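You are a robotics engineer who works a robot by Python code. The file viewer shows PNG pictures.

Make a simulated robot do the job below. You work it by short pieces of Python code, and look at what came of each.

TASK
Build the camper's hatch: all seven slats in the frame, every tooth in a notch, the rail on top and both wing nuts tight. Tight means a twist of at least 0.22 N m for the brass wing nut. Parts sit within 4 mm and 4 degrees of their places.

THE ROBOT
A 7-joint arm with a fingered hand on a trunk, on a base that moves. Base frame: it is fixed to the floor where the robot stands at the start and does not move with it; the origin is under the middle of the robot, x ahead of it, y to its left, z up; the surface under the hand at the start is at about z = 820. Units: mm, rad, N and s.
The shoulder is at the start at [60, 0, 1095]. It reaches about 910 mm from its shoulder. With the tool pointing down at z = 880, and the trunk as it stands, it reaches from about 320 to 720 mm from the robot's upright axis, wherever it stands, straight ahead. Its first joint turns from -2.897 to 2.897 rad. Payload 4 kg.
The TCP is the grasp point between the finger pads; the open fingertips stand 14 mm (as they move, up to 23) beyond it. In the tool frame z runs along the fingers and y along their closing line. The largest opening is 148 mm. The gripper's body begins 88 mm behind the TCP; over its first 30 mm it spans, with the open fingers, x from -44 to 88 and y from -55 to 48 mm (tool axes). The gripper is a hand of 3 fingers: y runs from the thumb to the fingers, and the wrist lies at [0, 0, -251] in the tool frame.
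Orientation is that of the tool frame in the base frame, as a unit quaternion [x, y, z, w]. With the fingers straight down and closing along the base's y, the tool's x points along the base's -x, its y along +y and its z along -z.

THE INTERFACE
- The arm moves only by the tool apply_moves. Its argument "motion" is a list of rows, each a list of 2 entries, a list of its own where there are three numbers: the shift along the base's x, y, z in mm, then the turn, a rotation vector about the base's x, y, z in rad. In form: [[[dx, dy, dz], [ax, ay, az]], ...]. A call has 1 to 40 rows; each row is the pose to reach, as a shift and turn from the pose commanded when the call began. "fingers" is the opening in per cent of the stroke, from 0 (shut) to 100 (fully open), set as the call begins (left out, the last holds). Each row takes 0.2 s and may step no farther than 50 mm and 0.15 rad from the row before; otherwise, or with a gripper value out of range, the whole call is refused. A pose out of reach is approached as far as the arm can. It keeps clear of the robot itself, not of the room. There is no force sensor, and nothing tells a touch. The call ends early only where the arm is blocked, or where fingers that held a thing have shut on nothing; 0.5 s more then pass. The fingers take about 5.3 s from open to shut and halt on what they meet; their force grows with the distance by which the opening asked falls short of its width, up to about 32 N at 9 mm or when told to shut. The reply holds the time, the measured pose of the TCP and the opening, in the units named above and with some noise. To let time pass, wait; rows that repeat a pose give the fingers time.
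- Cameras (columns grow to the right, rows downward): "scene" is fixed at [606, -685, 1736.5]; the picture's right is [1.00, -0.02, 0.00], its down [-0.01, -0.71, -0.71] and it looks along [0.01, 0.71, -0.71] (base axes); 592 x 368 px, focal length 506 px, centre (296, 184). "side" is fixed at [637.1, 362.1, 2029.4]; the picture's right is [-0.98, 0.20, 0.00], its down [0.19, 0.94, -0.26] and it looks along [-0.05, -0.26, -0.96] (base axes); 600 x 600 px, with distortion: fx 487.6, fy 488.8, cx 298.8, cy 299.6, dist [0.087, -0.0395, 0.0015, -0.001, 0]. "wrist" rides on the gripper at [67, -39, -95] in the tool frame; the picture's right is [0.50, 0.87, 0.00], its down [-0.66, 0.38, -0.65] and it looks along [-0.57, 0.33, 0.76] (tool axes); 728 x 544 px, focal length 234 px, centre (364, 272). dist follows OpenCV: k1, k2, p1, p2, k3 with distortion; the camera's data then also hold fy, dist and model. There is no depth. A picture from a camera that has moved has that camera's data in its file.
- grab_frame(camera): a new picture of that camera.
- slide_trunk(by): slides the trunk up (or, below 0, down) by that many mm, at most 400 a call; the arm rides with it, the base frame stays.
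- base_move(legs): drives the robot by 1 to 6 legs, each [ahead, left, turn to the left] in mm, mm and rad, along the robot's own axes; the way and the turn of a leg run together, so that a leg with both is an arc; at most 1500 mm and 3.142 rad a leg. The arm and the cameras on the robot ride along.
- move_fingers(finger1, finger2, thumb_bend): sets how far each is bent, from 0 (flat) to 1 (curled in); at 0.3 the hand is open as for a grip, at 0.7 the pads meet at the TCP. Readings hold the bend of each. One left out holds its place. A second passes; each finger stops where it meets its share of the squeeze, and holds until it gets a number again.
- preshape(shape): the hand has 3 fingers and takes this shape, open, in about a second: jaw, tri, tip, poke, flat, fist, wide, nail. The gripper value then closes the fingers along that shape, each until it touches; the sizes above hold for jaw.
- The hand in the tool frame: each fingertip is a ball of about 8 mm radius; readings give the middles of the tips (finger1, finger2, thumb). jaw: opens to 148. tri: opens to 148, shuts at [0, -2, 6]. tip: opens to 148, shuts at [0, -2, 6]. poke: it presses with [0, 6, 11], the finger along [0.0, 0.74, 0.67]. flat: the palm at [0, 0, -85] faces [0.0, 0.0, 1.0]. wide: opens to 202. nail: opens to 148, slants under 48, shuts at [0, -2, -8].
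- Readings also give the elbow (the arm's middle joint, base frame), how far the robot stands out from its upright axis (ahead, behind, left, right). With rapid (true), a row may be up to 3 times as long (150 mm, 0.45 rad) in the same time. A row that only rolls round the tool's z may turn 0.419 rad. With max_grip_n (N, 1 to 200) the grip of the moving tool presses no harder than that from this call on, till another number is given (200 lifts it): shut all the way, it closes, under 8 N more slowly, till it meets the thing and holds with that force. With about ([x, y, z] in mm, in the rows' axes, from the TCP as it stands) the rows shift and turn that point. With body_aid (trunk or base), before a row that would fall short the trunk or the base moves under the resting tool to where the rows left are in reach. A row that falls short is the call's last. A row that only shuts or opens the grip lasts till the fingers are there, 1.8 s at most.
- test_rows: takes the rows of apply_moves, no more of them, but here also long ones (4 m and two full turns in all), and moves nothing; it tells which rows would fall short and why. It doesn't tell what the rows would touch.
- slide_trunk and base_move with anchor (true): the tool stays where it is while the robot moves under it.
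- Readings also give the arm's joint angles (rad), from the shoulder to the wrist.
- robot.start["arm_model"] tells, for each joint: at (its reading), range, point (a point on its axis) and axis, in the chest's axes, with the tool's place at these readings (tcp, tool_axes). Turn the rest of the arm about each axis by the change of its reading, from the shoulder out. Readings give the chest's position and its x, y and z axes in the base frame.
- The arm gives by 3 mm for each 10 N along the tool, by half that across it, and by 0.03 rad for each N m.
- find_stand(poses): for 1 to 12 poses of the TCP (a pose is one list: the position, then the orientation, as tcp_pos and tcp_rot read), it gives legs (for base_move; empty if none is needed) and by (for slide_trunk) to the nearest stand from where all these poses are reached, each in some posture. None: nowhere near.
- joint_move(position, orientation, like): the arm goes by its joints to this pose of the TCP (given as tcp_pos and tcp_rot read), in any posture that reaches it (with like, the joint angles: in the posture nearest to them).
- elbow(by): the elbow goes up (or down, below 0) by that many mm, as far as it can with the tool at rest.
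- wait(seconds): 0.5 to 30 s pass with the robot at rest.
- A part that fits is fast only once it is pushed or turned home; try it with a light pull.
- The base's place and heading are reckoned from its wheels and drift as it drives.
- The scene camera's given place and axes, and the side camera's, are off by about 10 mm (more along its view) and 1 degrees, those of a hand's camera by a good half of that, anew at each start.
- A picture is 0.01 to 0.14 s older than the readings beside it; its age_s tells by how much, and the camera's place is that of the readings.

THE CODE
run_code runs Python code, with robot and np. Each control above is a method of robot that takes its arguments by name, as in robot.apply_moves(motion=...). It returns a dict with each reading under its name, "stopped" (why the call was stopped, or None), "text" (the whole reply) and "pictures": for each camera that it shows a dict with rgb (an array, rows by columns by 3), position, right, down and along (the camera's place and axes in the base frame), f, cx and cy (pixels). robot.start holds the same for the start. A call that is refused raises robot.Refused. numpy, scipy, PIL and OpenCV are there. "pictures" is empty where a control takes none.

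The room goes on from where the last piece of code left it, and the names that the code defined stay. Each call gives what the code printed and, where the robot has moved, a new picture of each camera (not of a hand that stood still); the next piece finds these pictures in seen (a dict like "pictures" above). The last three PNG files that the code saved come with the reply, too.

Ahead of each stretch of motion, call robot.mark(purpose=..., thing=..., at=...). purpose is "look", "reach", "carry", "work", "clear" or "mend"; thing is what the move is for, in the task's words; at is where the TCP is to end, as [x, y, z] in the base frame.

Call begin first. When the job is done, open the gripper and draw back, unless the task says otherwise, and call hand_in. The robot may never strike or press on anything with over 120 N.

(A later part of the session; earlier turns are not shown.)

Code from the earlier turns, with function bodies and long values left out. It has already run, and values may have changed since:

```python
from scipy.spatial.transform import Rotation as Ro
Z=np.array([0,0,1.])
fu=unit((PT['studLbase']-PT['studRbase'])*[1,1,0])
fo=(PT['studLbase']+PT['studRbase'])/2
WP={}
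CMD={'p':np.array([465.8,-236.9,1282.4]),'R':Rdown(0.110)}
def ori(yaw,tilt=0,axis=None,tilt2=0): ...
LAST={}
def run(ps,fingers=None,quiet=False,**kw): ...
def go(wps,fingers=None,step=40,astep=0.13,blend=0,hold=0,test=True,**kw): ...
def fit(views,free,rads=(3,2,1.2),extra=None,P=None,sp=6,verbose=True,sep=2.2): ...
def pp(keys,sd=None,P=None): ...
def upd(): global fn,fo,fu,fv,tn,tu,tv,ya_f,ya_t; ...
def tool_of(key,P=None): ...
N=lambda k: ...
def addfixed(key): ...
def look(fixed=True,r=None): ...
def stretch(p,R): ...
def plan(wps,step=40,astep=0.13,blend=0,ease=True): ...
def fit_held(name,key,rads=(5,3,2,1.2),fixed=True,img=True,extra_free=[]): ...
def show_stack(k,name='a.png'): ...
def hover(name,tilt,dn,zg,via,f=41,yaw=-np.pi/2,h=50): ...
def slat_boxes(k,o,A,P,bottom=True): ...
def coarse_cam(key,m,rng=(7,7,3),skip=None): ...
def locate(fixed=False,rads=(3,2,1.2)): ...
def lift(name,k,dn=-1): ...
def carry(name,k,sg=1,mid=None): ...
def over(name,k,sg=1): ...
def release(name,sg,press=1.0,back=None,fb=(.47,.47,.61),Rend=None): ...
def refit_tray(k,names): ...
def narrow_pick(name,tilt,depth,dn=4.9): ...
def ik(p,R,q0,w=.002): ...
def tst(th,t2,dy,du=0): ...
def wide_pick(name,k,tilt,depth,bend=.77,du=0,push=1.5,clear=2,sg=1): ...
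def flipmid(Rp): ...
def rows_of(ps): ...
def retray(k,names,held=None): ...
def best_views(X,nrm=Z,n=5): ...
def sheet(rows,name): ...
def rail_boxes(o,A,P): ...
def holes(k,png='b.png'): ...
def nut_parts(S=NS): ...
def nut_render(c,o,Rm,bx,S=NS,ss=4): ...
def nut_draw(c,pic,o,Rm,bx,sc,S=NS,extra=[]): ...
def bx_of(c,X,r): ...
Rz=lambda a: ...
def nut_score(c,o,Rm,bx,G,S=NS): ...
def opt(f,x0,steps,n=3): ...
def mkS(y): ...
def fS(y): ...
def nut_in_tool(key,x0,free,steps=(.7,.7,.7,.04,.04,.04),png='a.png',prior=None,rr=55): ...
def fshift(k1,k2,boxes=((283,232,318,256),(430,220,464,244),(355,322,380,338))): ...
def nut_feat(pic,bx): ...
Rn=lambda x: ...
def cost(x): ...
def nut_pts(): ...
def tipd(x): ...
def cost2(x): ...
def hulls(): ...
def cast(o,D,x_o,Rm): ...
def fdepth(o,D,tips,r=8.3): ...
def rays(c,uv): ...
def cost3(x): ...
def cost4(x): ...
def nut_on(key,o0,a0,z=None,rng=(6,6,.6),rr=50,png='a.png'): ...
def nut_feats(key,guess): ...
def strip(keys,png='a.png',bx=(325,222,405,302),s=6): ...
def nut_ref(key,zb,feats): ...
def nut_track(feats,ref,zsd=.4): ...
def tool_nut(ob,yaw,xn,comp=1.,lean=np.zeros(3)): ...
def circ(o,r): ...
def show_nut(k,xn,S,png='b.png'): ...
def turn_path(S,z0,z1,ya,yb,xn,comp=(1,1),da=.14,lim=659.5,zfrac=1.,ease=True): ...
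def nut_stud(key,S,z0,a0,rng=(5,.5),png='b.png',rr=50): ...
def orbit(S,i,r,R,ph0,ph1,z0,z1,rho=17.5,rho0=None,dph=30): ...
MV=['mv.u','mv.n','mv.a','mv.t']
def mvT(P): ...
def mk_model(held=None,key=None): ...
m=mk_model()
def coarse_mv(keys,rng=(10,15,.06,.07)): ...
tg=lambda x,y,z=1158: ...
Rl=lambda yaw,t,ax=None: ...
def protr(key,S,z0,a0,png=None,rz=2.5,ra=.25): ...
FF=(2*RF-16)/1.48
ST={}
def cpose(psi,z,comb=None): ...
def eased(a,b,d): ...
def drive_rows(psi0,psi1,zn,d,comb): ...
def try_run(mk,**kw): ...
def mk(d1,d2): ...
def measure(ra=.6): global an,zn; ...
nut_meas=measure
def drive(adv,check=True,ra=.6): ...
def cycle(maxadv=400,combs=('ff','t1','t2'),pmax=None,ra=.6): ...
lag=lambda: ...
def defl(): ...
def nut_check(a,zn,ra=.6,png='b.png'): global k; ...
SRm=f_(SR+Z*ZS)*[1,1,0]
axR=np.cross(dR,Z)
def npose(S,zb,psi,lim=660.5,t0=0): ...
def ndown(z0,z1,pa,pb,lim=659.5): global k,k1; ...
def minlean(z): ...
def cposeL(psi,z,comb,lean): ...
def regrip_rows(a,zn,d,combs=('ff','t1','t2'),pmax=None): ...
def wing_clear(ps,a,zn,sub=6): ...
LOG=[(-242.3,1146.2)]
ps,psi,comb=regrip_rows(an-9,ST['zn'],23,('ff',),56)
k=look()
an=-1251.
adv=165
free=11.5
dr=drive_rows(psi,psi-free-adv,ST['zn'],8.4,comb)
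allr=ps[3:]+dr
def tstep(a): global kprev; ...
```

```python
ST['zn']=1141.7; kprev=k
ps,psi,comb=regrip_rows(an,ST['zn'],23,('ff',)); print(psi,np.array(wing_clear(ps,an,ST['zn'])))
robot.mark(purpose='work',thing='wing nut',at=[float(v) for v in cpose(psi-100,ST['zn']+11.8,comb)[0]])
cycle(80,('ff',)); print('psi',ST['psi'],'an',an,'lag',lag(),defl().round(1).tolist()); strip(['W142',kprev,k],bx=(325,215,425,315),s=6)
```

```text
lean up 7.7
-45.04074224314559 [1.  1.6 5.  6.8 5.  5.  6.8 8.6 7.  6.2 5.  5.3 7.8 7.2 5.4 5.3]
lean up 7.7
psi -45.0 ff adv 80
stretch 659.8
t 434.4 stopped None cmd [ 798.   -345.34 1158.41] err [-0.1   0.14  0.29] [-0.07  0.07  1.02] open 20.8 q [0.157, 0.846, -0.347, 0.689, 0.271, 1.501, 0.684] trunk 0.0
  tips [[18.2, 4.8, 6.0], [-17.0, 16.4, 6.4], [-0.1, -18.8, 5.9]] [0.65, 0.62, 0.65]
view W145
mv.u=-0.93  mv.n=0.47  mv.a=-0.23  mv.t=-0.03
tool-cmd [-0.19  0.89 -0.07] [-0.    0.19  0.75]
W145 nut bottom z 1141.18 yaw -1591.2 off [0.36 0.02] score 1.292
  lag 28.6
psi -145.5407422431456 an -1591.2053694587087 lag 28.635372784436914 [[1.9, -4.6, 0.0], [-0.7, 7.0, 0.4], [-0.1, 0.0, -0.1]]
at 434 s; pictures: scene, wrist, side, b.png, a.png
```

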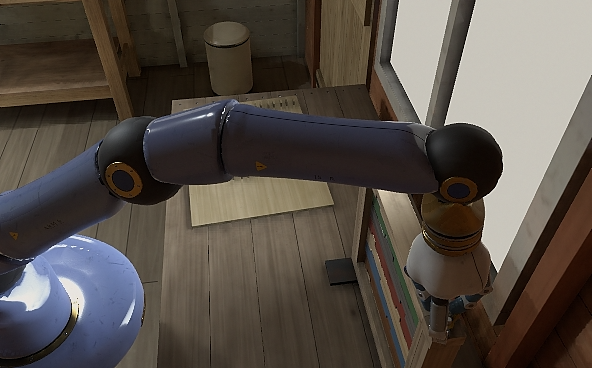

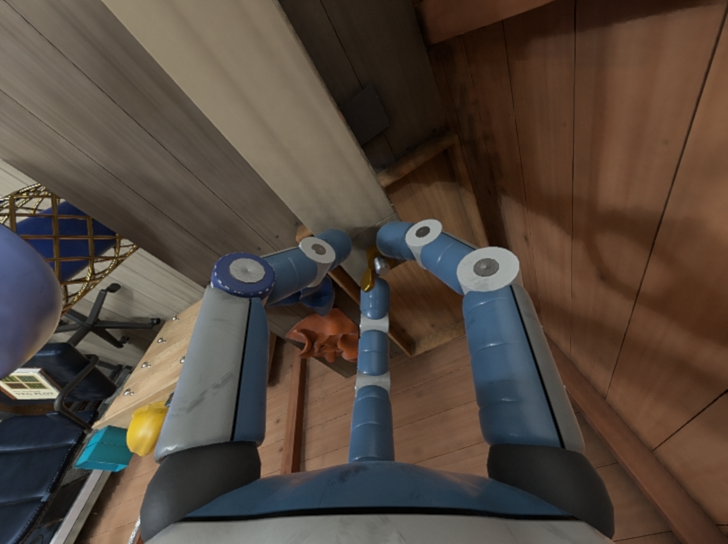

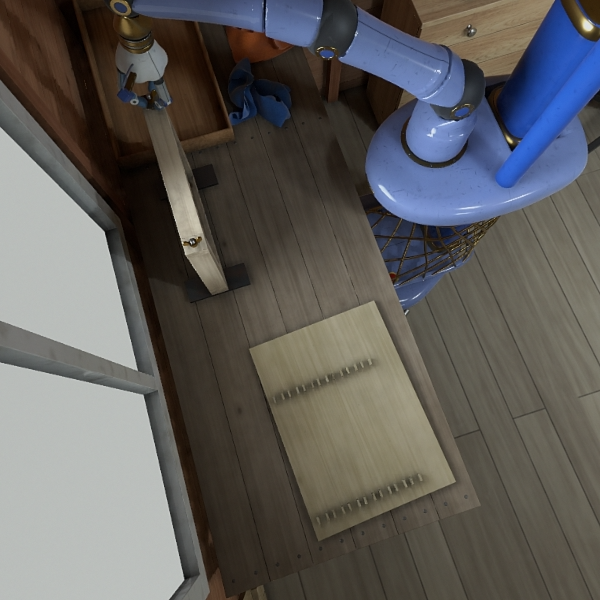

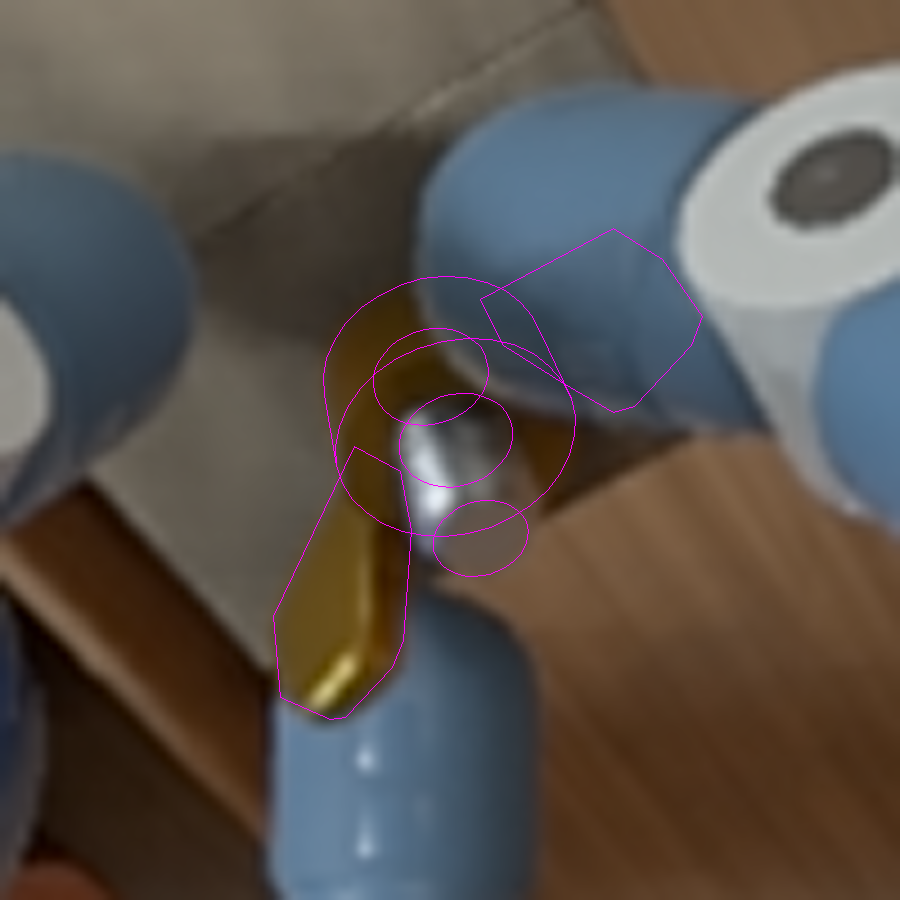

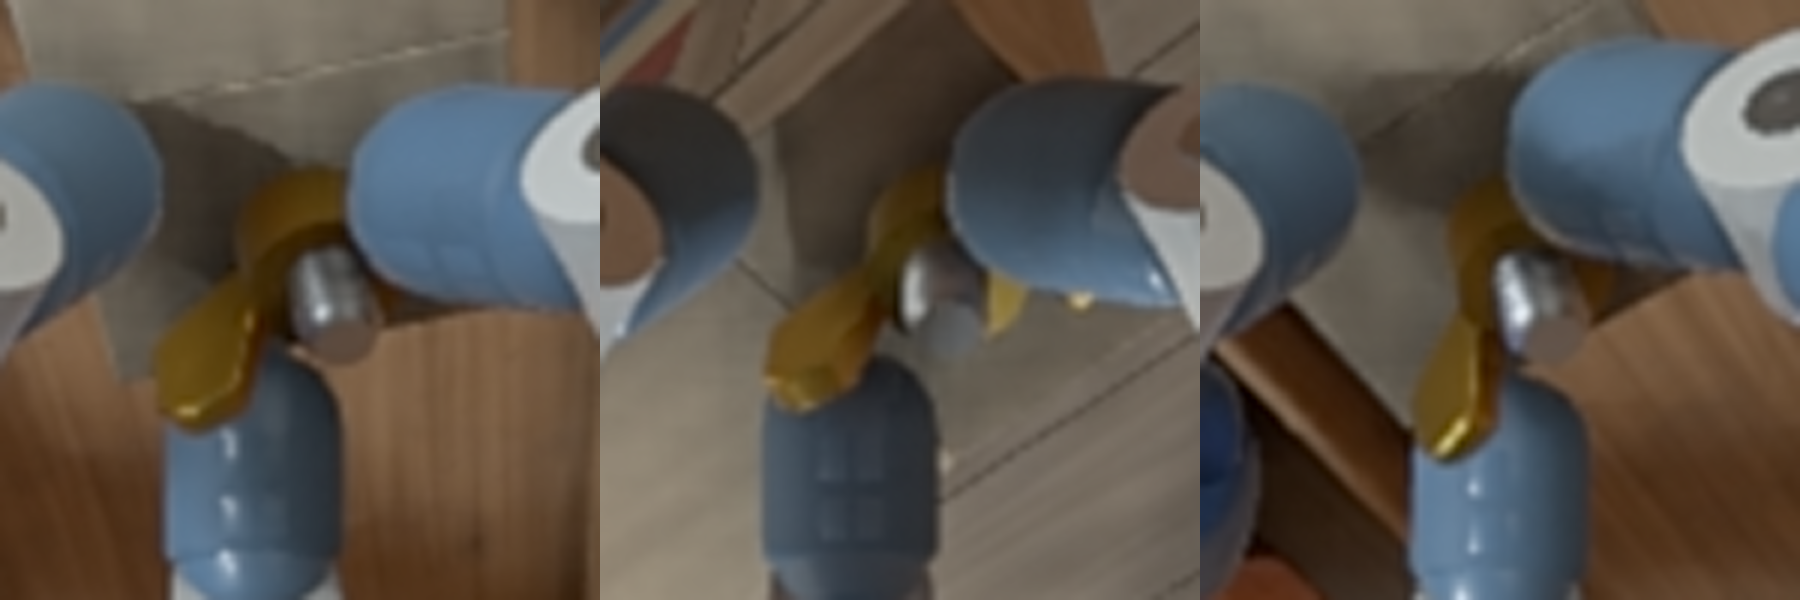

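```python
print(WP[k].keys())
def yaw_of(R,lean,ax):
    Rr=Ro.from_rotvec(-np.radians(lean)*ax)*R; d=(Rr*ori(0).inv()).as_rotvec(); return np.degrees(d[2])
print(yaw_of(CMD['R'],7.7,axR),ST['psi'])
for i in list(range(106,128))+list(range(136,146)):
    key=f'W{i}'
    if key not in WP: continue
    q=WP[key]
    try:
        p,R=tool_of(key); ln,ax=(2.2,np.array([-0.01,-1,0])) if i<130 else (7.7,axR)
        print(key,p.round(1),round(yaw_of(Ro.from_matrix(R),ln,ax),2),{a:q[a] for a in q if a in('tips','fingertips','t','time')})
    except Exception as e: print(key,e)
print(LAST['r']['text'])
```

```text
dict_keys(['position', 'right', 'down', 'along', 'f', 'cx', 'cy', 'age_s', 'rgb', 'f32', 'spread', 'r', 'S', 'D', 'stand', 'mask'])
-145.5407422431456 -145.5407422431456
W106 [ 750.5   -8.8 1165.1] -179.97 {}
W107 [ 728.1   11.3 1166.4] 179.52 {}
W108 [ 761.8  -18.1 1177.5] 179.74 {}
W109 [ 756.2  -15.8 1163.9] -10.6 {}
W110 [ 764.   -31.3 1164.9] 125.53 {}
W111 [ 764.2  -31.  1164.2] 125.46 {}
W112 [ 772.1  -17.5 1162.9] 119.89 {}
W113 [ 755.3  -16.9 1161.7] 120.15 {}
W114 [ 763.1  -31.2 1160.9] 120.01 {}
W115 [ 753.2  -18.9 1160.2] -104.92 {}
W116 [ 757.9  -11.9 1159.4] -150.41 {}
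W117 [ 764.8  -11.9 1160.5] 164.63 {}
W118 [ 771.5  -16.3 1160. ] 119.75 {}
W119 [ 751.9  -21.8 1158.8] -93.42 {}
W120 [ 754.6  -14.9 1160. ] -128.91 {}
W121 [ 760.5  -11.2 1159.7] -168.52 {}
W122 [ 752.9  -18.3 1186.2] -109.33 {}
W123 [628.5 231.8 869.6] -42.74 {}
W124 [631.4 234.  844.6] -43.81 {}
W125 [631.2 233.9 843.1] -43.78 {}
W126 [632.4 233.9 859.1] -43.66 {}
W127 [ 729.6 -354.7 1189. ] 48.0 {}
W136 [ 806.4 -344.4 1163.2] 52.98 {}
W137 [ 797.1 -347.2 1162. ] 108.07 {}
W138 [ 801.9 -361.9 1162.2] 108.05 {}
W139 [ 812.9 -350.3 1163. ] 108.19 {}
W140 [ 796.4 -347.8 1159.3] 107.86 {}
W141 [ 810.8 -356.8 1181.7] 118.26 {}
W142 [ 795.9 -349.7 1158.3] -121.63 {}
W143 [ 800.  -343.7 1159.1] -161.81 {}
W144 [ 812.6 -348.3 1160.7] 113.13 {}
W145 [ 797.8 -344.5 1158.3] -144.8 {}
time: 434.4
tcp_pos: [797.9, -345.2, 1158.7]
tcp_rot: [0.95, 0.304, 0.059, 0.031]
opening: 20.8
shape: jaw
bend: [0.65, 0.62, 0.65]
fingertips: [[18.2, 4.8, 6.0], [-17.0, 16.4, 6.4], [-0.1, -18.8, 5.9]]
joint angles: [0.157, 0.846, -0.347, 0.689, 0.271, 1.501, 0.684]
elbow: [456.1, -264.4, 1351.9]
joints allow a turn about the tool's z of: [2.443, -3.84]
trunk travel left (down, up): [-590.0, 0.0]
robot x, y, heading: [123.4, -242.2, 0.108]
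stands out: [718.0, 333.0, 335.0, 309.0]
chest position: [119.2, -243.7, 1154.7]
chest axes: [[0.9941, 0.1084, -0.0002], [-0.1084, 0.9941, 0.0001], [0.0002, 0.0, 1.0]]
at 434 s; pictures: none, as the robot has not moved
```

```python
for i in list(range(112,123))+list(range(136,146)):
    key=f'W{i}'; r_=WP[key]['r']; ln,ax=(2.2,np.array([-0.01,-1,0])) if i<130 else (7.7,axR)
    R=Ro.from_quat(r_['tcp_rot']); t=np.array(r_['fingertips'])
    print(key,round(yaw_of(R,ln,ax),2),round(yaw_of(Ro.from_matrix(tool_of(key)[1]),ln,ax),2),'defl',round((t[1,1]-t[0,1])/2,1),r_['joint angles'])
```

```text
W112 119.91 119.89 defl -0.3 [0.077, 0.925, -0.145, 0.499, 0.112, 1.686, 2.58]
W113 120.01 120.15 defl -0.6 [0.003, 0.81, -0.286, 0.738, 0.195, 1.58, 2.529]
W114 120.01 120.01 defl -0.0 [0.035, 0.853, -0.3, 0.66, 0.22, 1.613, 2.508]
W115 -104.96 -104.92 defl 0.8 [0.117, 0.775, -0.01, 0.784, 0.009, 1.539, 0.244]
W116 -150.45 -150.41 defl -0.1 [0.052, 0.805, -0.147, 0.737, 0.103, 1.562, 1.011]
W117 164.49 164.63 defl 0.0 [0.014, 0.855, -0.269, 0.653, 0.197, 1.606, 1.77]
W118 119.69 119.75 defl 0.3 [0.009, 0.916, -0.372, 0.55, 0.288, 1.663, 2.529]
W119 -93.49 -93.42 defl 1.5 [0.127, 0.78, -0.003, 0.778, 0.01, 1.545, 0.038]
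W120 -128.92 -128.91 defl 2.7 [0.07, 0.787, -0.11, 0.768, 0.079, 1.548, 0.639]
W121 -168.51 -168.52 defl 6.6 [0.024, 0.822, -0.223, 0.712, 0.162, 1.574, 1.306]
W122 -109.38 -109.33 defl -1.2 [0.101, 0.799, -0.056, 0.661, 0.044, 1.635, 0.309]
W136 52.96 52.98 defl 1.1 [0.421, 0.916, 0.492, 0.569, -0.403, 1.573, -2.548]
W137 107.94 108.07 defl -0.1 [0.192, 0.826, -0.255, 0.707, 0.194, 1.485, 2.578]
W138 108.2 108.05 defl 0.5 [0.241, 0.881, -0.209, 0.599, 0.168, 1.536, 2.576]
W139 108.1 108.19 defl -0.2 [0.22, 0.972, -0.3, 0.426, 0.257, 1.625, 2.588]
W140 107.88 107.86 defl -1.6 [0.133, 0.845, -0.415, 0.71, 0.316, 1.496, 2.538]
W141 118.18 118.26 defl -0.5 [0.211, 0.949, -0.377, 0.424, 0.319, 1.63, 2.391]
W142 -121.43 -121.63 defl -1.1 [0.202, 0.822, -0.23, 0.723, 0.18, 1.473, 0.305]
W143 -161.68 -161.81 defl 0.1 [0.166, 0.857, -0.332, 0.67, 0.262, 1.508, 0.99]
W144 113.25 113.13 defl 0.1 [0.168, 0.979, -0.497, 0.452, 0.422, 1.621, 2.464]
W145 -144.51 -144.8 defl 5.8 [0.157, 0.846, -0.347, 0.689, 0.271, 1.501, 0.684]
at 434 s; pictures: none, as the robot has not moved
```

```python
kprev=k; robot.mark(purpose='work',thing='wing nut',at=[float(v) for v in cpose(ST['psi']-5,ST['zn']+12)[0]])
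drive(5,ra=.9); print('psi',ST['psi'],'an',an,'lag',lag(),defl().round(1).tolist()); strip(['W142',kprev,k],bx=(325,215,425,315),s=6)
```

```text
rate (23, 8.4) rows 2 stretch 645.1
t 435.4 stopped None cmd [ 798.69 -344.91 1158.54] err [0.01 0.21 0.76] [-0.4  -0.23  0.74] open 20.9 q [0.148, 0.84, -0.363, 0.705, 0.278, 1.489, 0.77] trunk 0.0
  tips [[17.8, 4.9, 4.9], [-17.2, 13.5, 7.0], [-0.1, -18.8, 5.9]] [0.65, 0.62, 0.65]
view W146
mv.u=-0.89  mv.n=0.51  mv.a=-0.23  mv.t=-0.05
tool-cmd [-0.4  -0.59  0.14] [-0.27 -0.19  0.67]
W146 nut bottom z 1142.72 yaw -1599.6 off [ 0.65 -0.09] score 1.261
  lag 25.3
psi -150.5407422431456 an -1599.5806951630504 lag 25.260047080095138 [[1.5, -4.5, -1.1], [-0.9, 4.1, 1.0], [-0.1, 0.0, -0.1]]
at 436 s; pictures: scene, wrist, side, b.png, a.png
```

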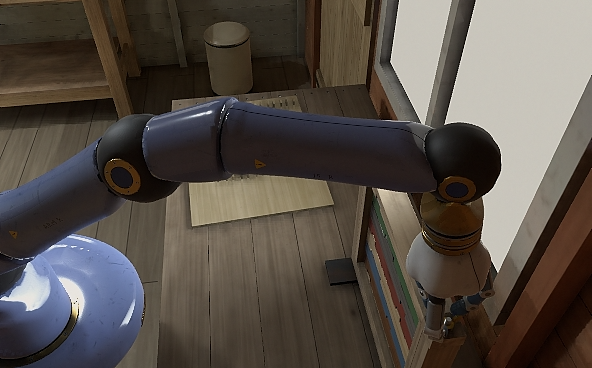

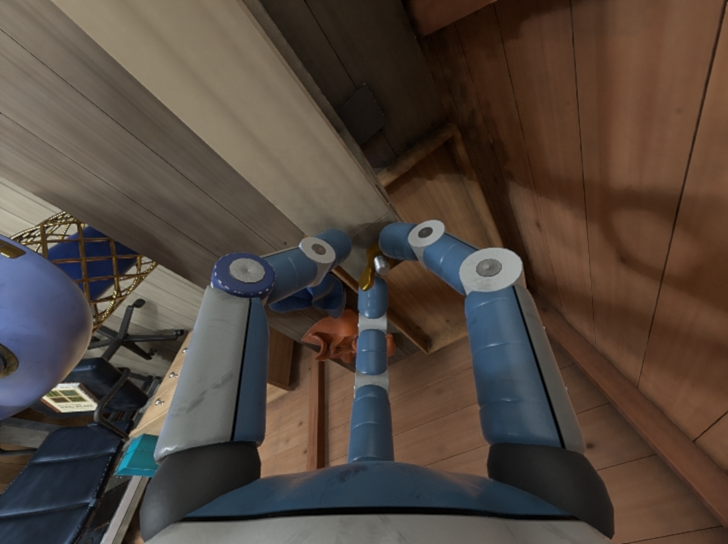

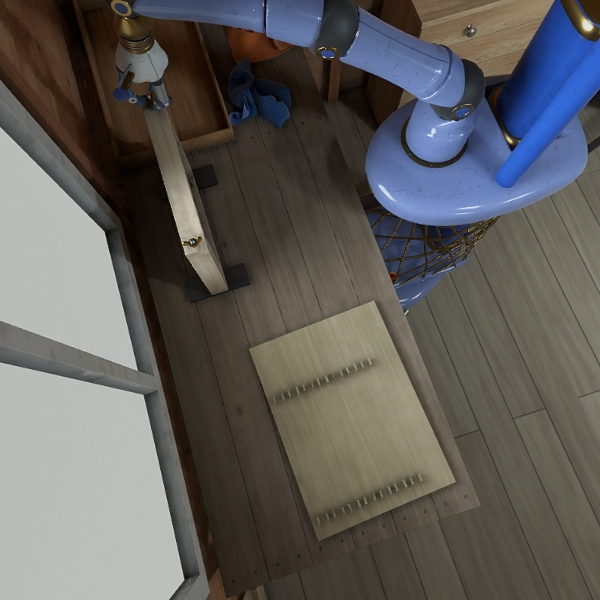

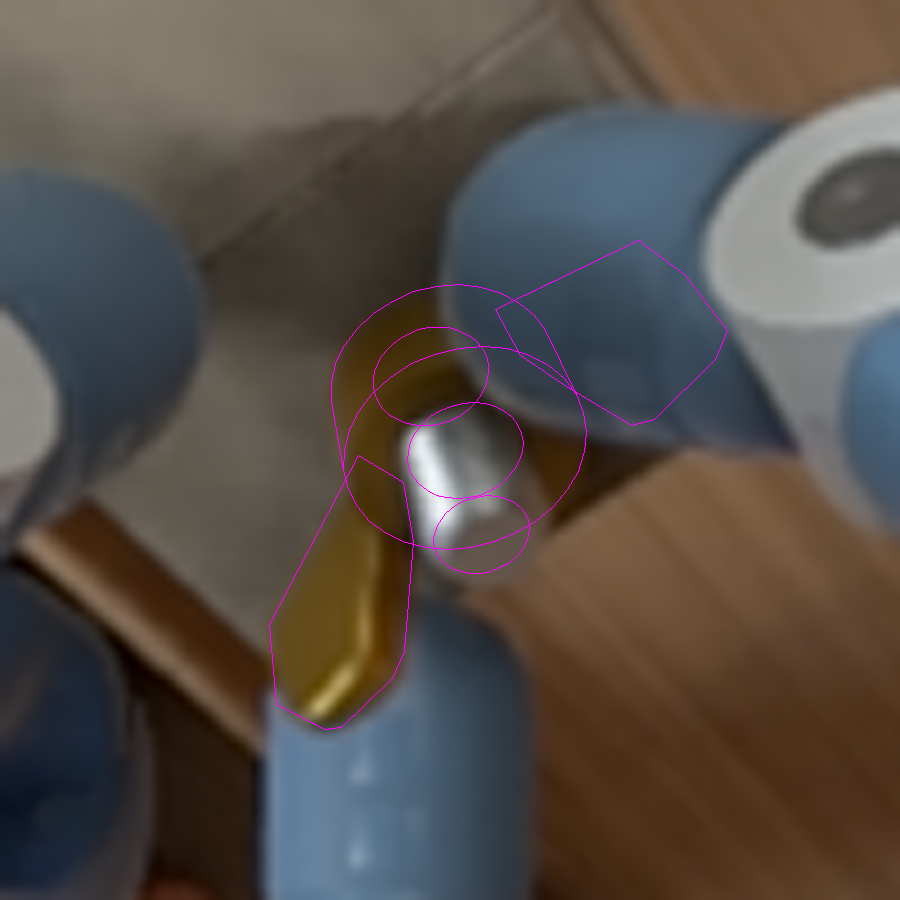

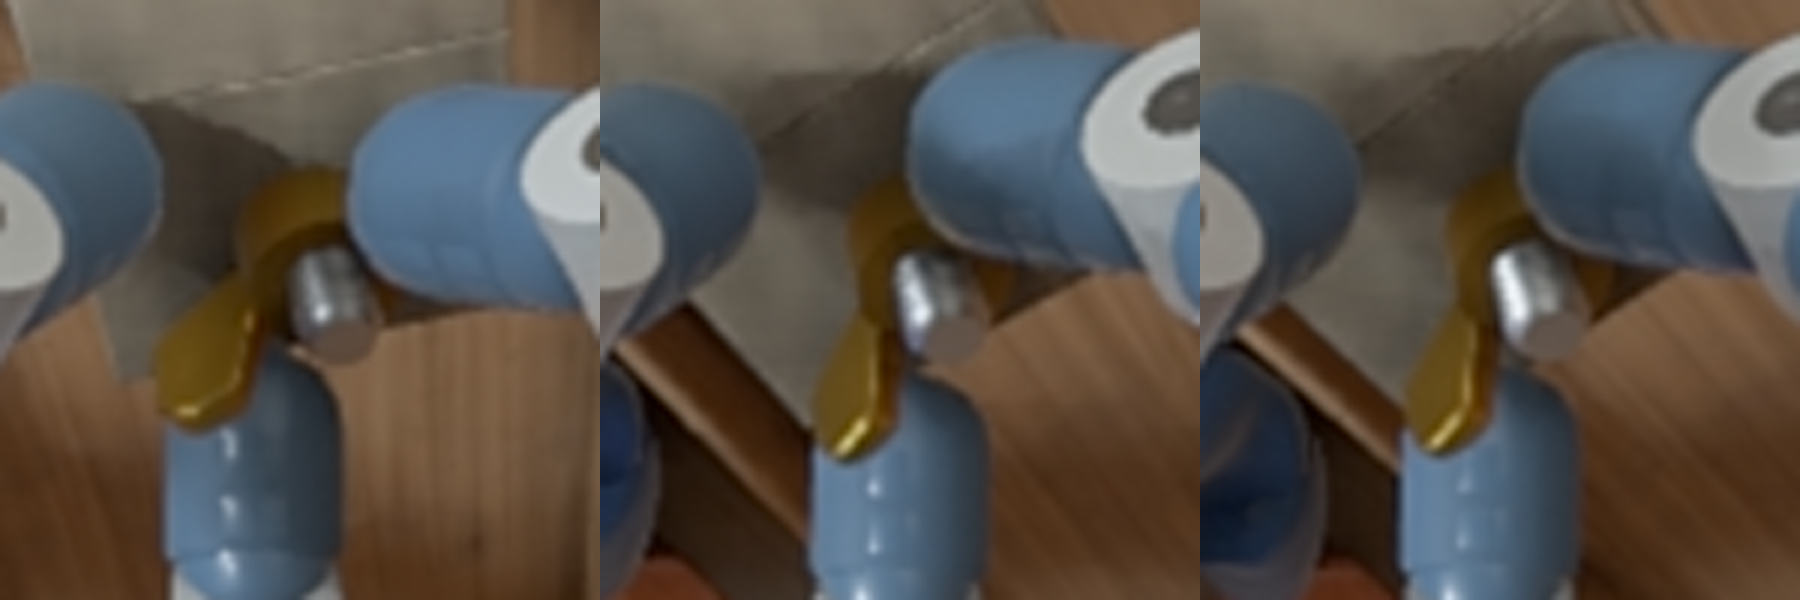

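```python
kprev=k; robot.mark(purpose='work',thing='wing nut',at=[float(v) for v in cpose(ST['psi']-12,ST['zn']+12)[0]])
drive(12,ra=.9); print('psi',ST['psi'],'an',an,'lag',lag(),defl().round(1).tolist()); strip(['W121','W145',kprev,k],bx=(335,215,415,315),s=6)
```

```text
rate (23, 8.4) rows 3 stretch 646.4
t 436.7 stopped None cmd [ 800.48 -344.12 1158.72] err [-0.28 -0.58  0.48] [-0.38 -0.22  1.1 ] open 21.1 q [0.143, 0.859, -0.389, 0.674, 0.302, 1.508, 0.97] trunk 0.0
  tips [[17.9, 6.1, 5.5], [-17.0, 11.8, 6.3], [-0.1, -18.8, 5.9]] [0.64, 0.63, 0.65]
view W147
mv.u=-1.00  mv.n=0.61  mv.a=-0.24  mv.t=-0.08
tool-cmd [0.96 0.72 1.59] [-0.32 -0.02  1.12]
W147 nut bottom z 1141.7 yaw -1612.4 off [ 0.17 -0.26] score 1.226
  lag 24.4
psi -162.5407422431456 an -1612.3964748305568 lag 24.44426741258876 [[1.6, -3.3, -0.5], [-0.7, 2.4, 0.3], [-0.1, 0.0, -0.1]]
at 437 s; pictures: scene, wrist, side, b.png, a.png
```

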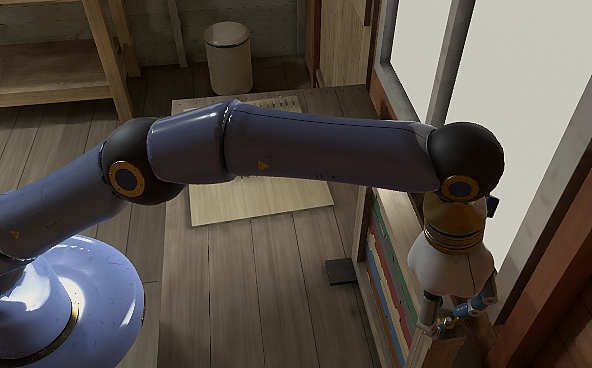

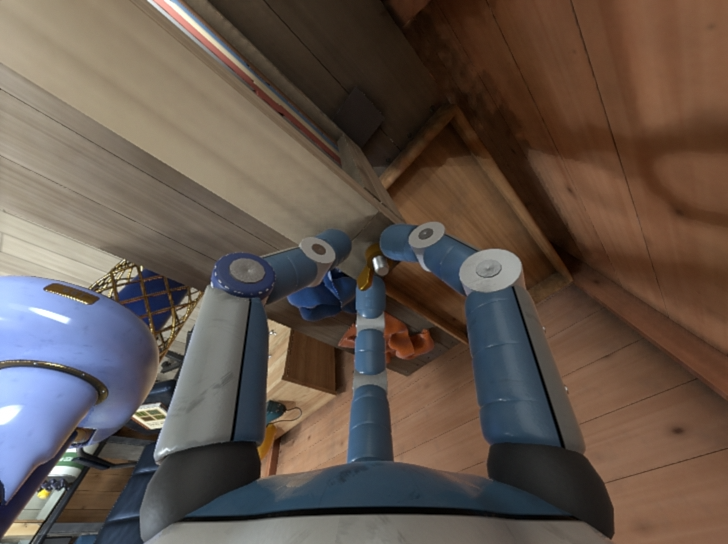

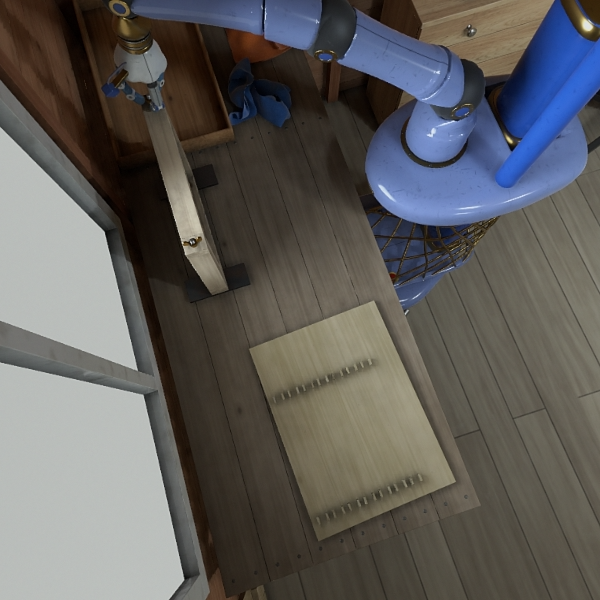

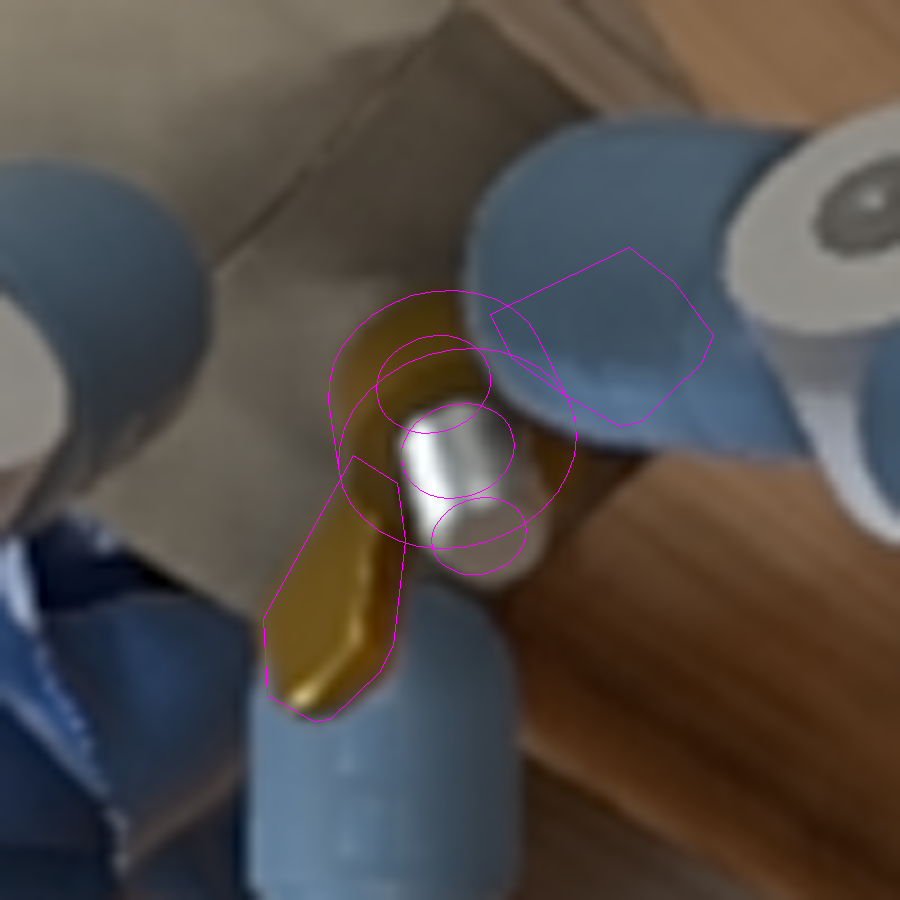

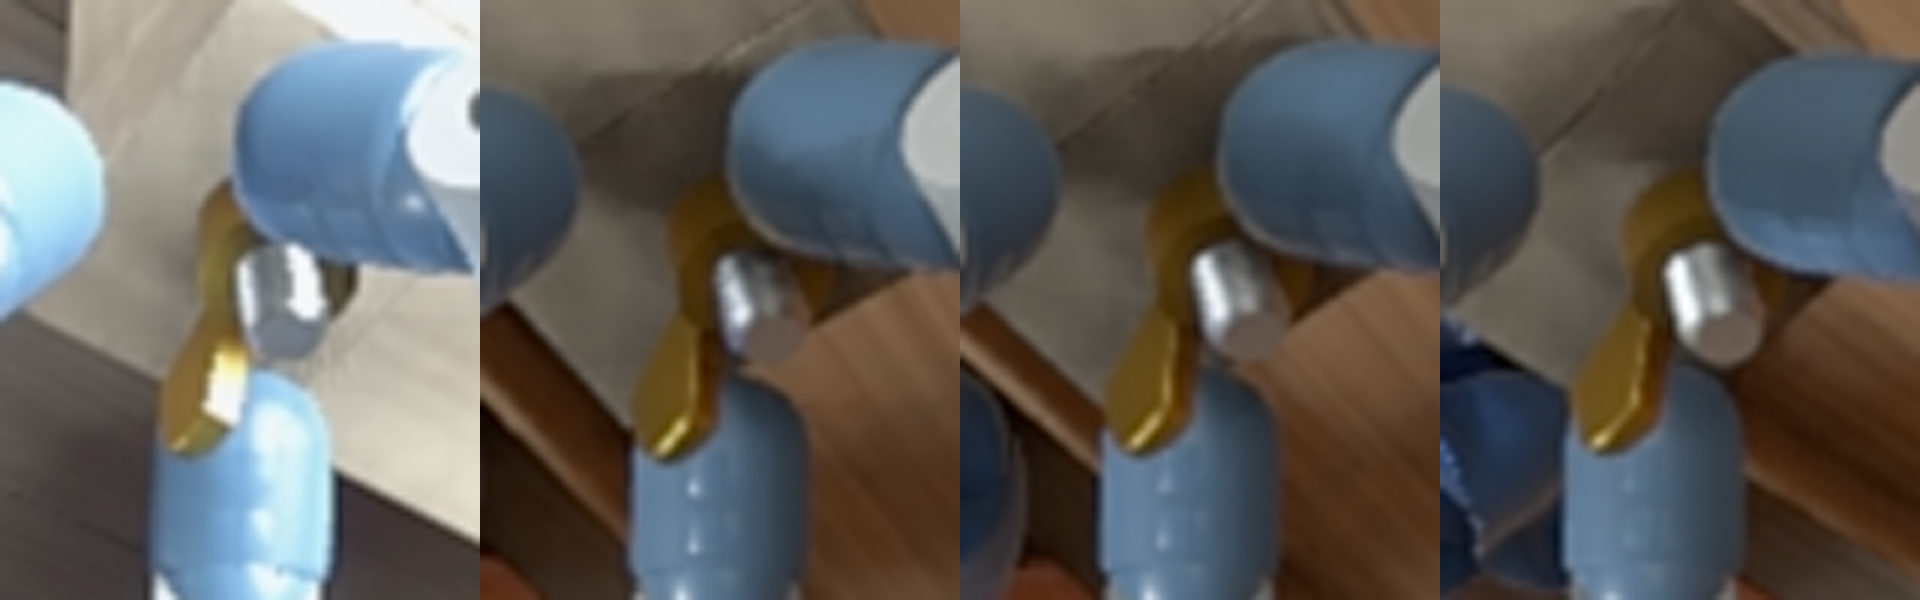

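```python
kprev=k
r=robot.wait(seconds=3); LAST['r']=r
print(r['time'],np.array(r['tcp_pos'])-CMD['p'],np.degrees((Ro.from_quat(r['tcp_rot'])*CMD['R'].inv()).as_rotvec()),r['joint angles'])
nut_meas(.9); print('psi',ST['psi'],'an',an,'lag',lag(),defl().round(1).tolist()); strip(['W143',kprev,k],bx=(335,215,435,335),s=6)
```

```text
439.7 [-0.78 -1.28  1.48] [-0.39 -0.22  1.22] [0.143, 0.857, -0.389, 0.677, 0.302, 1.504, 0.969]
view W148
mv.u=-0.92  mv.n=0.50  mv.a=-0.23  mv.t=-0.06
tool-cmd [-0.09  0.45  0.59] [-0.38 -0.1   1.11]
W148 nut bottom z 1140.69 yaw -1614.4 off [-0.31  0.04] score 1.239
  lag 22.4
psi -162.5407422431456 an -1614.3992670468333 lag 22.441475196312286 [[1.6, -3.3, -0.5], [0.4, 2.7, -0.6], [-0.1, 0.0, -0.1]]
at 440 s; pictures: scene, wrist, side, b.png, a.png
```

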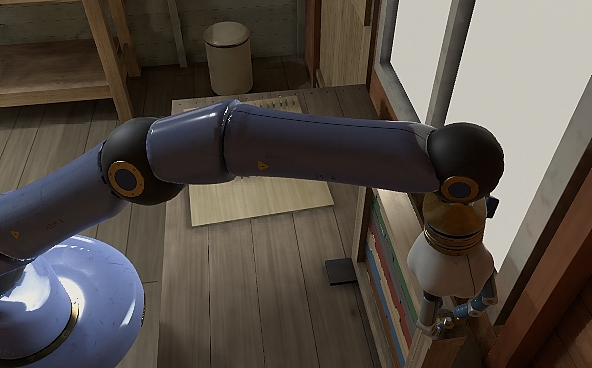

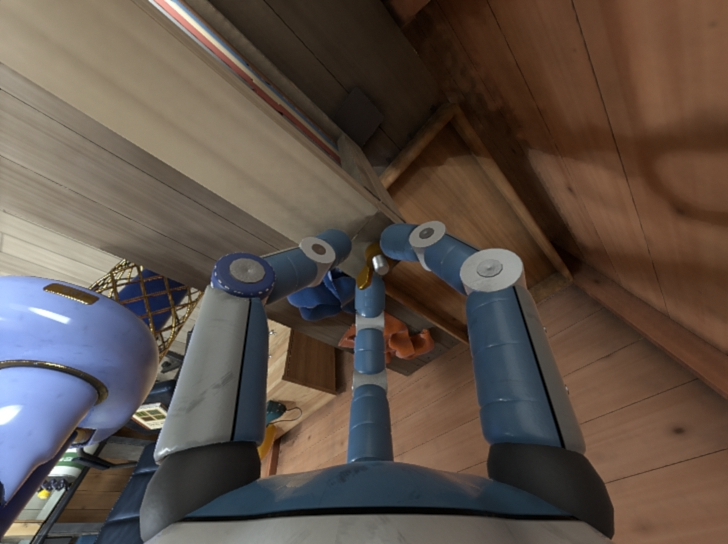

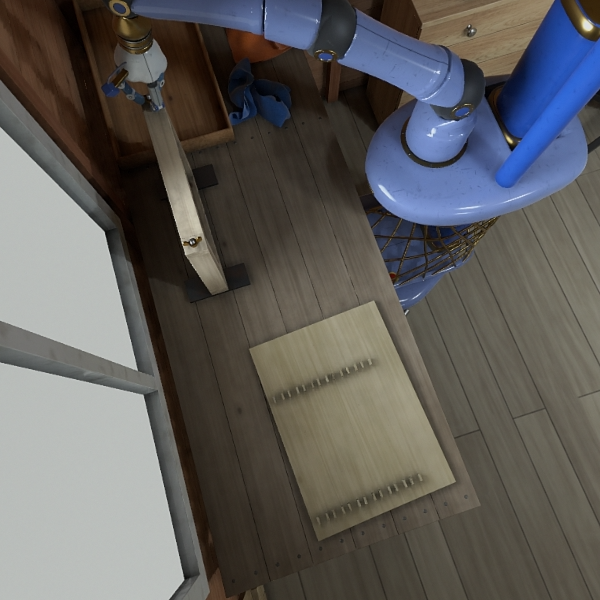

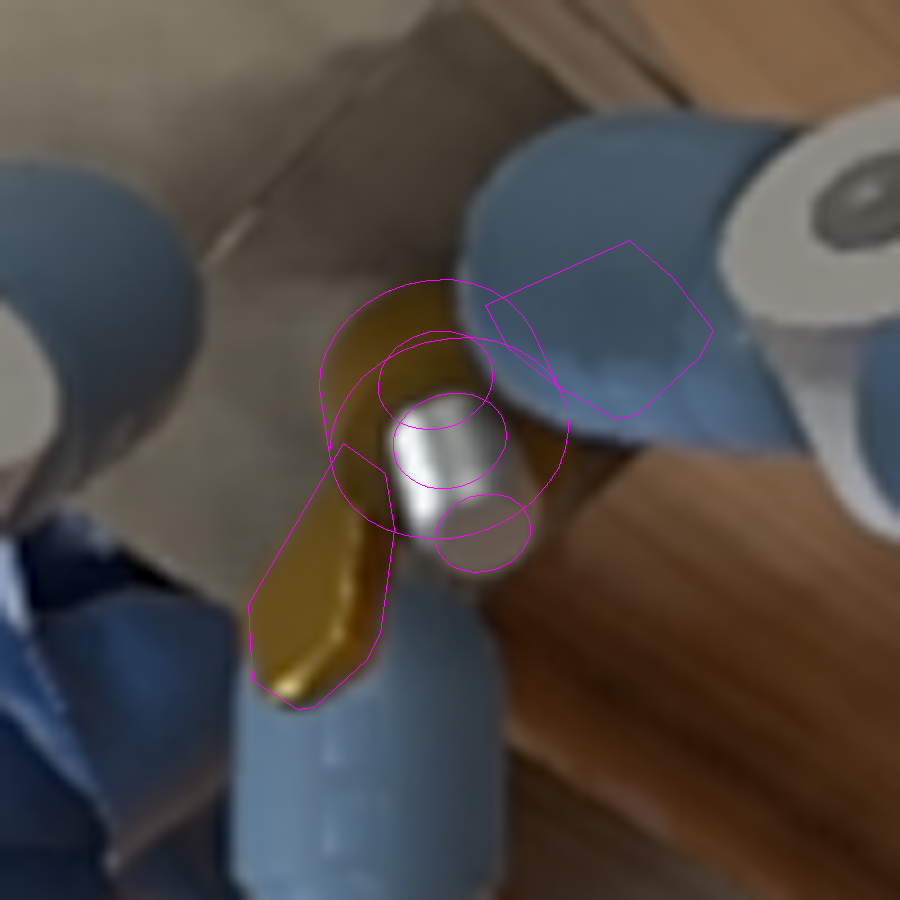

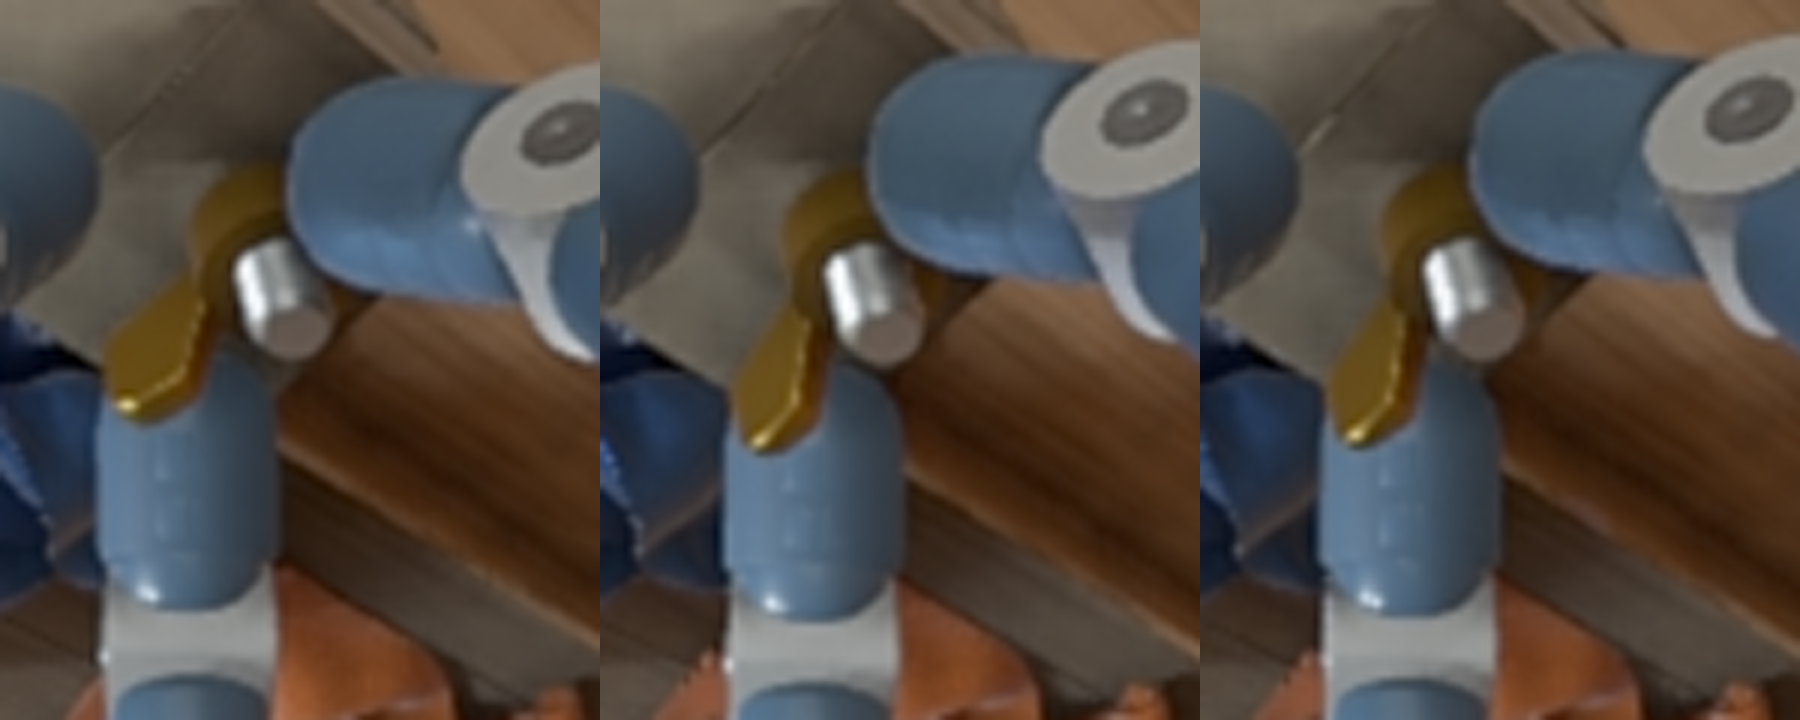

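```python
p0=ST['psi']; zt=ST['zn']+12
ps=[cpose(y,zt) for y in eased(p0,p0+40,8.4)[0][:-1]]+[cpose(p0+42,1156),cpose(p0+47,1164),cpose(p0+53,1174),cpose(p0+58,1180)]
print(np.array(wing_clear(ps,an,1141.4)),max(stretch(*q) for q in ps))
assert 'every row' in robot.test_rows(motion=rows_of(ps))['text']
robot.mark(purpose='clear',thing='wing nut',at=[float(v) for v in ps[-1][0]])
run(ps); ST['psi']=p0+58
k=look(); addfixed(k); sd,Ms=fit({k:m,'S'+k:m,'D'+k:m},MV+N(k),rads=(3,2,1.2),sp=4,verbose=False); pp(MV)
p,R=tool_of(k); print('tool-cmd',p-CMD['p'],np.degrees((Ro.from_matrix(R)*CMD['R'].inv()).as_rotvec()),defl().round(1).tolist())
z,a,im=protr(k,SRm,1141.6,np.radians(an),png='a.png'); nut_stud(k,SRm,1141.6,np.radians(an),rng=(2.5,.4))
```

```text
[-4.3 -3.  -0.9  1.1  2.9  4.4  5.5  7.4 10. ] 652.4248226371541
t 441.8 stopped None cmd [ 794.25 -350.74 1184.69] err [ 0.75 -0.56  0.91] [-0.   -0.18 -0.04] open 21.3 q [0.22, 0.846, -0.229, 0.59, 0.18, 1.576, 0.014] trunk 0.0
  tips [[15.8, 10.6, 5.9], [-17.0, 9.3, 5.5], [-0.1, -18.8, 5.9]] [0.64, 0.64, 0.65]
view W149
mv.u=-0.89  mv.n=0.56  mv.a=-0.22  mv.t=-0.06
tool-cmd [-0.17  0.73 -0.32] [-0.05 -0.27  0.02] [[-0.5, 1.2, -0.1], [-0.7, -0.1, -0.5], [-0.1, 0.0, -0.1]]
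W149 stud off [0.36 0.4  2.95] nut bottom 1142.3 yaw -1616.7 side 0.17 score 1.76
W149 nut bottom z 1141.18 yaw -1615.5 off [0.07 0.05] score 1.262
at 442 s; pictures: scene, wrist, side, a.png, b.png
```

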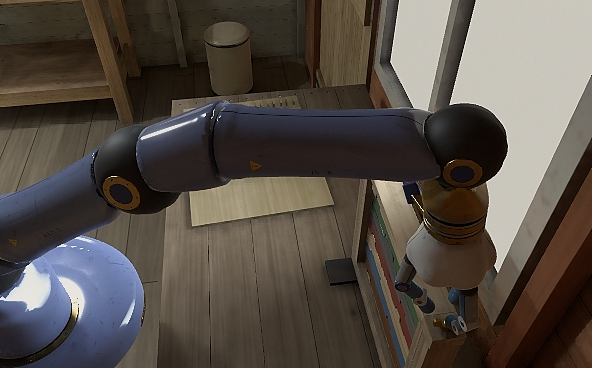

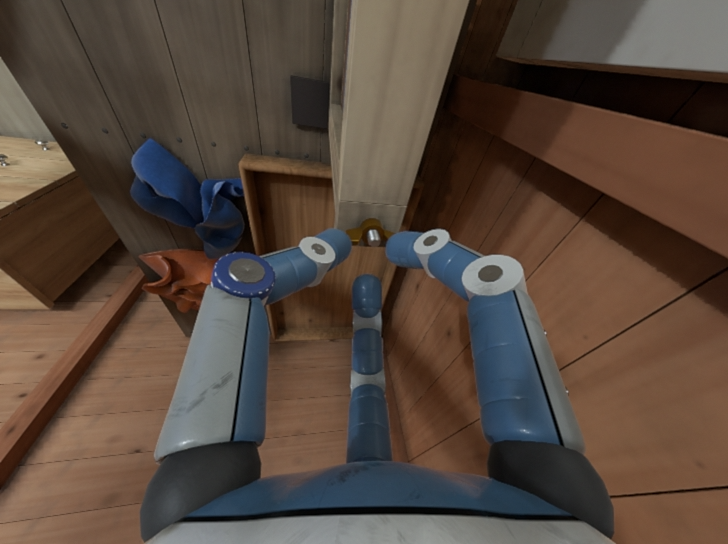

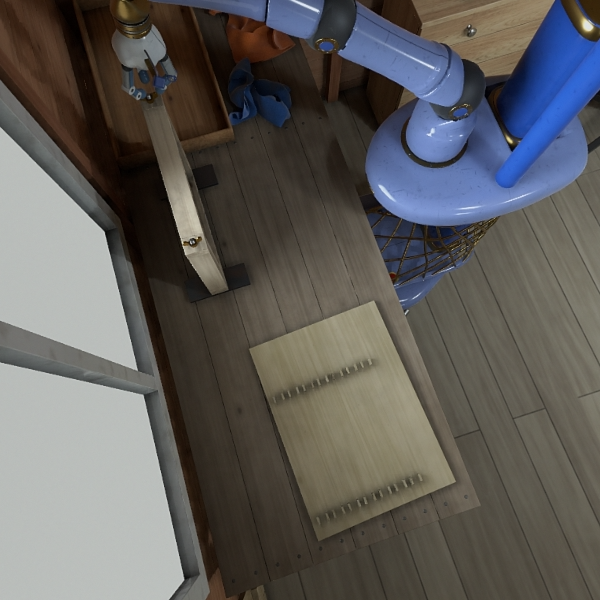

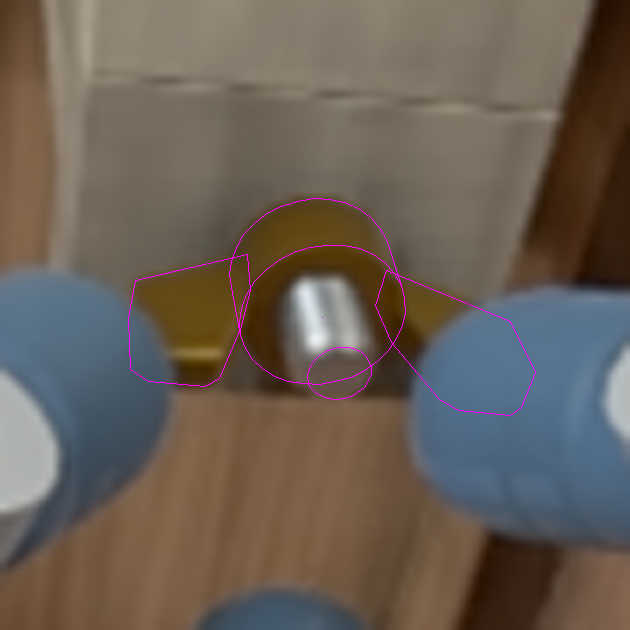

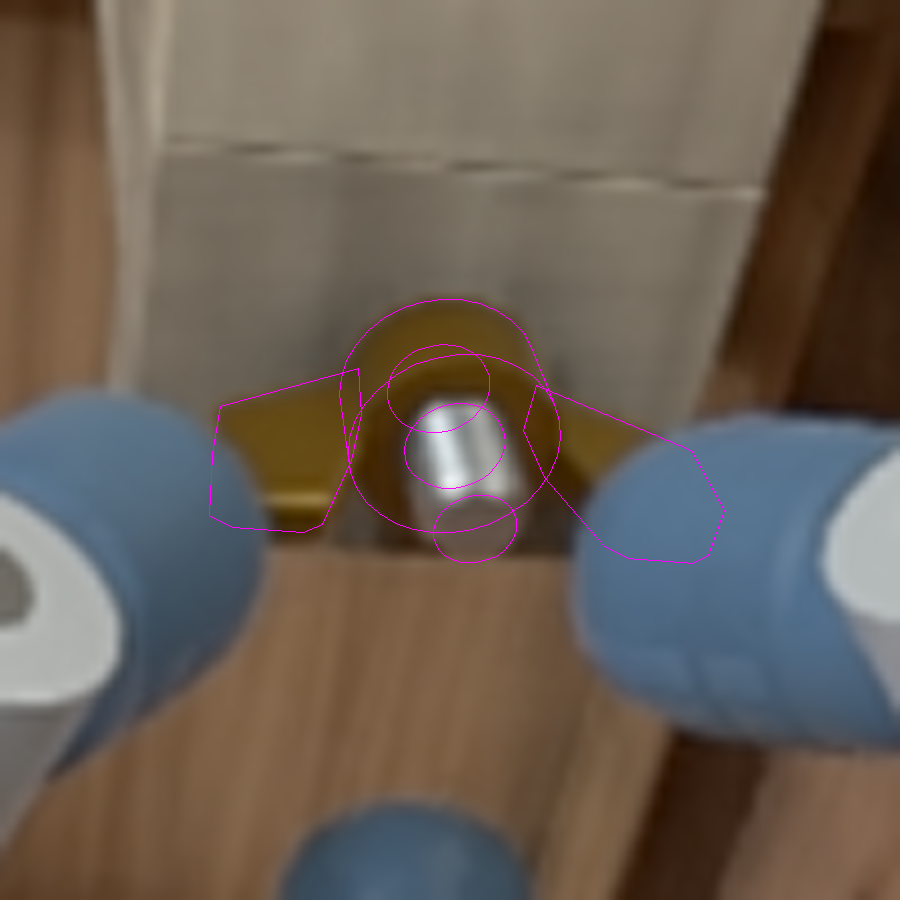

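```python
print(fo,fu,fn)
f3=np.r_[fo[:2],0]; u3=np.r_[fu[:2],0]; n3=np.r_[fn[:2],0]
pe=f3-190*n3-70*u3+Z*1200; Re=Rl(-10,0,axR); print(pe,stretch(pe,Re))
ps=plan([(pe,Re)],30,.13,0); print(len(ps),max(stretch(*q) for q in ps))
robot.mark(purpose='clear',thing='hatch',at=[float(v) for v in pe])
go([(pe,Re)],fingers=100,step=30,max_grip_n=200)
k=look(); addfixed(k); sd,Ms=fit({k:m,'S'+k:m,'D'+k:m},MV+N(k),rads=(3,2,1.2),sp=4); pp(MV)
show_stack(k)
```

```text
[ 783.91 -186.22    0.  ] [-0.12  0.99  0.  ] [ 0.99  0.12 -0.  ]
[ 603.84 -278.83 1200.  ] 517.9539258674616
15 646.8349802568066
t 445.1 stopped None cmd [ 603.84 -278.83 1200.  ] err [-0.94  0.03  1.1 ] [ 0.23 -0.02  0.02] open 147.8 q [0.253, 0.199, 0.049, 1.566, -0.003, 1.379, -1.494] trunk 0.0
  tips [[70.8, 40.6, 5.4], [-70.9, 40.7, 5.9], [-0.4, -82.6, 5.5]] [0.3, 0.3, 0.3]
view W150
{'W150': (726, 0.28), 'SW150': (616, 0.27), 'DW150': (737, 0.22)}
mv.u=-0.69  mv.n=0.55  mv.a=-0.22  mv.t=-0.05
at 445 s; pictures: scene, wrist, side, a.png
```

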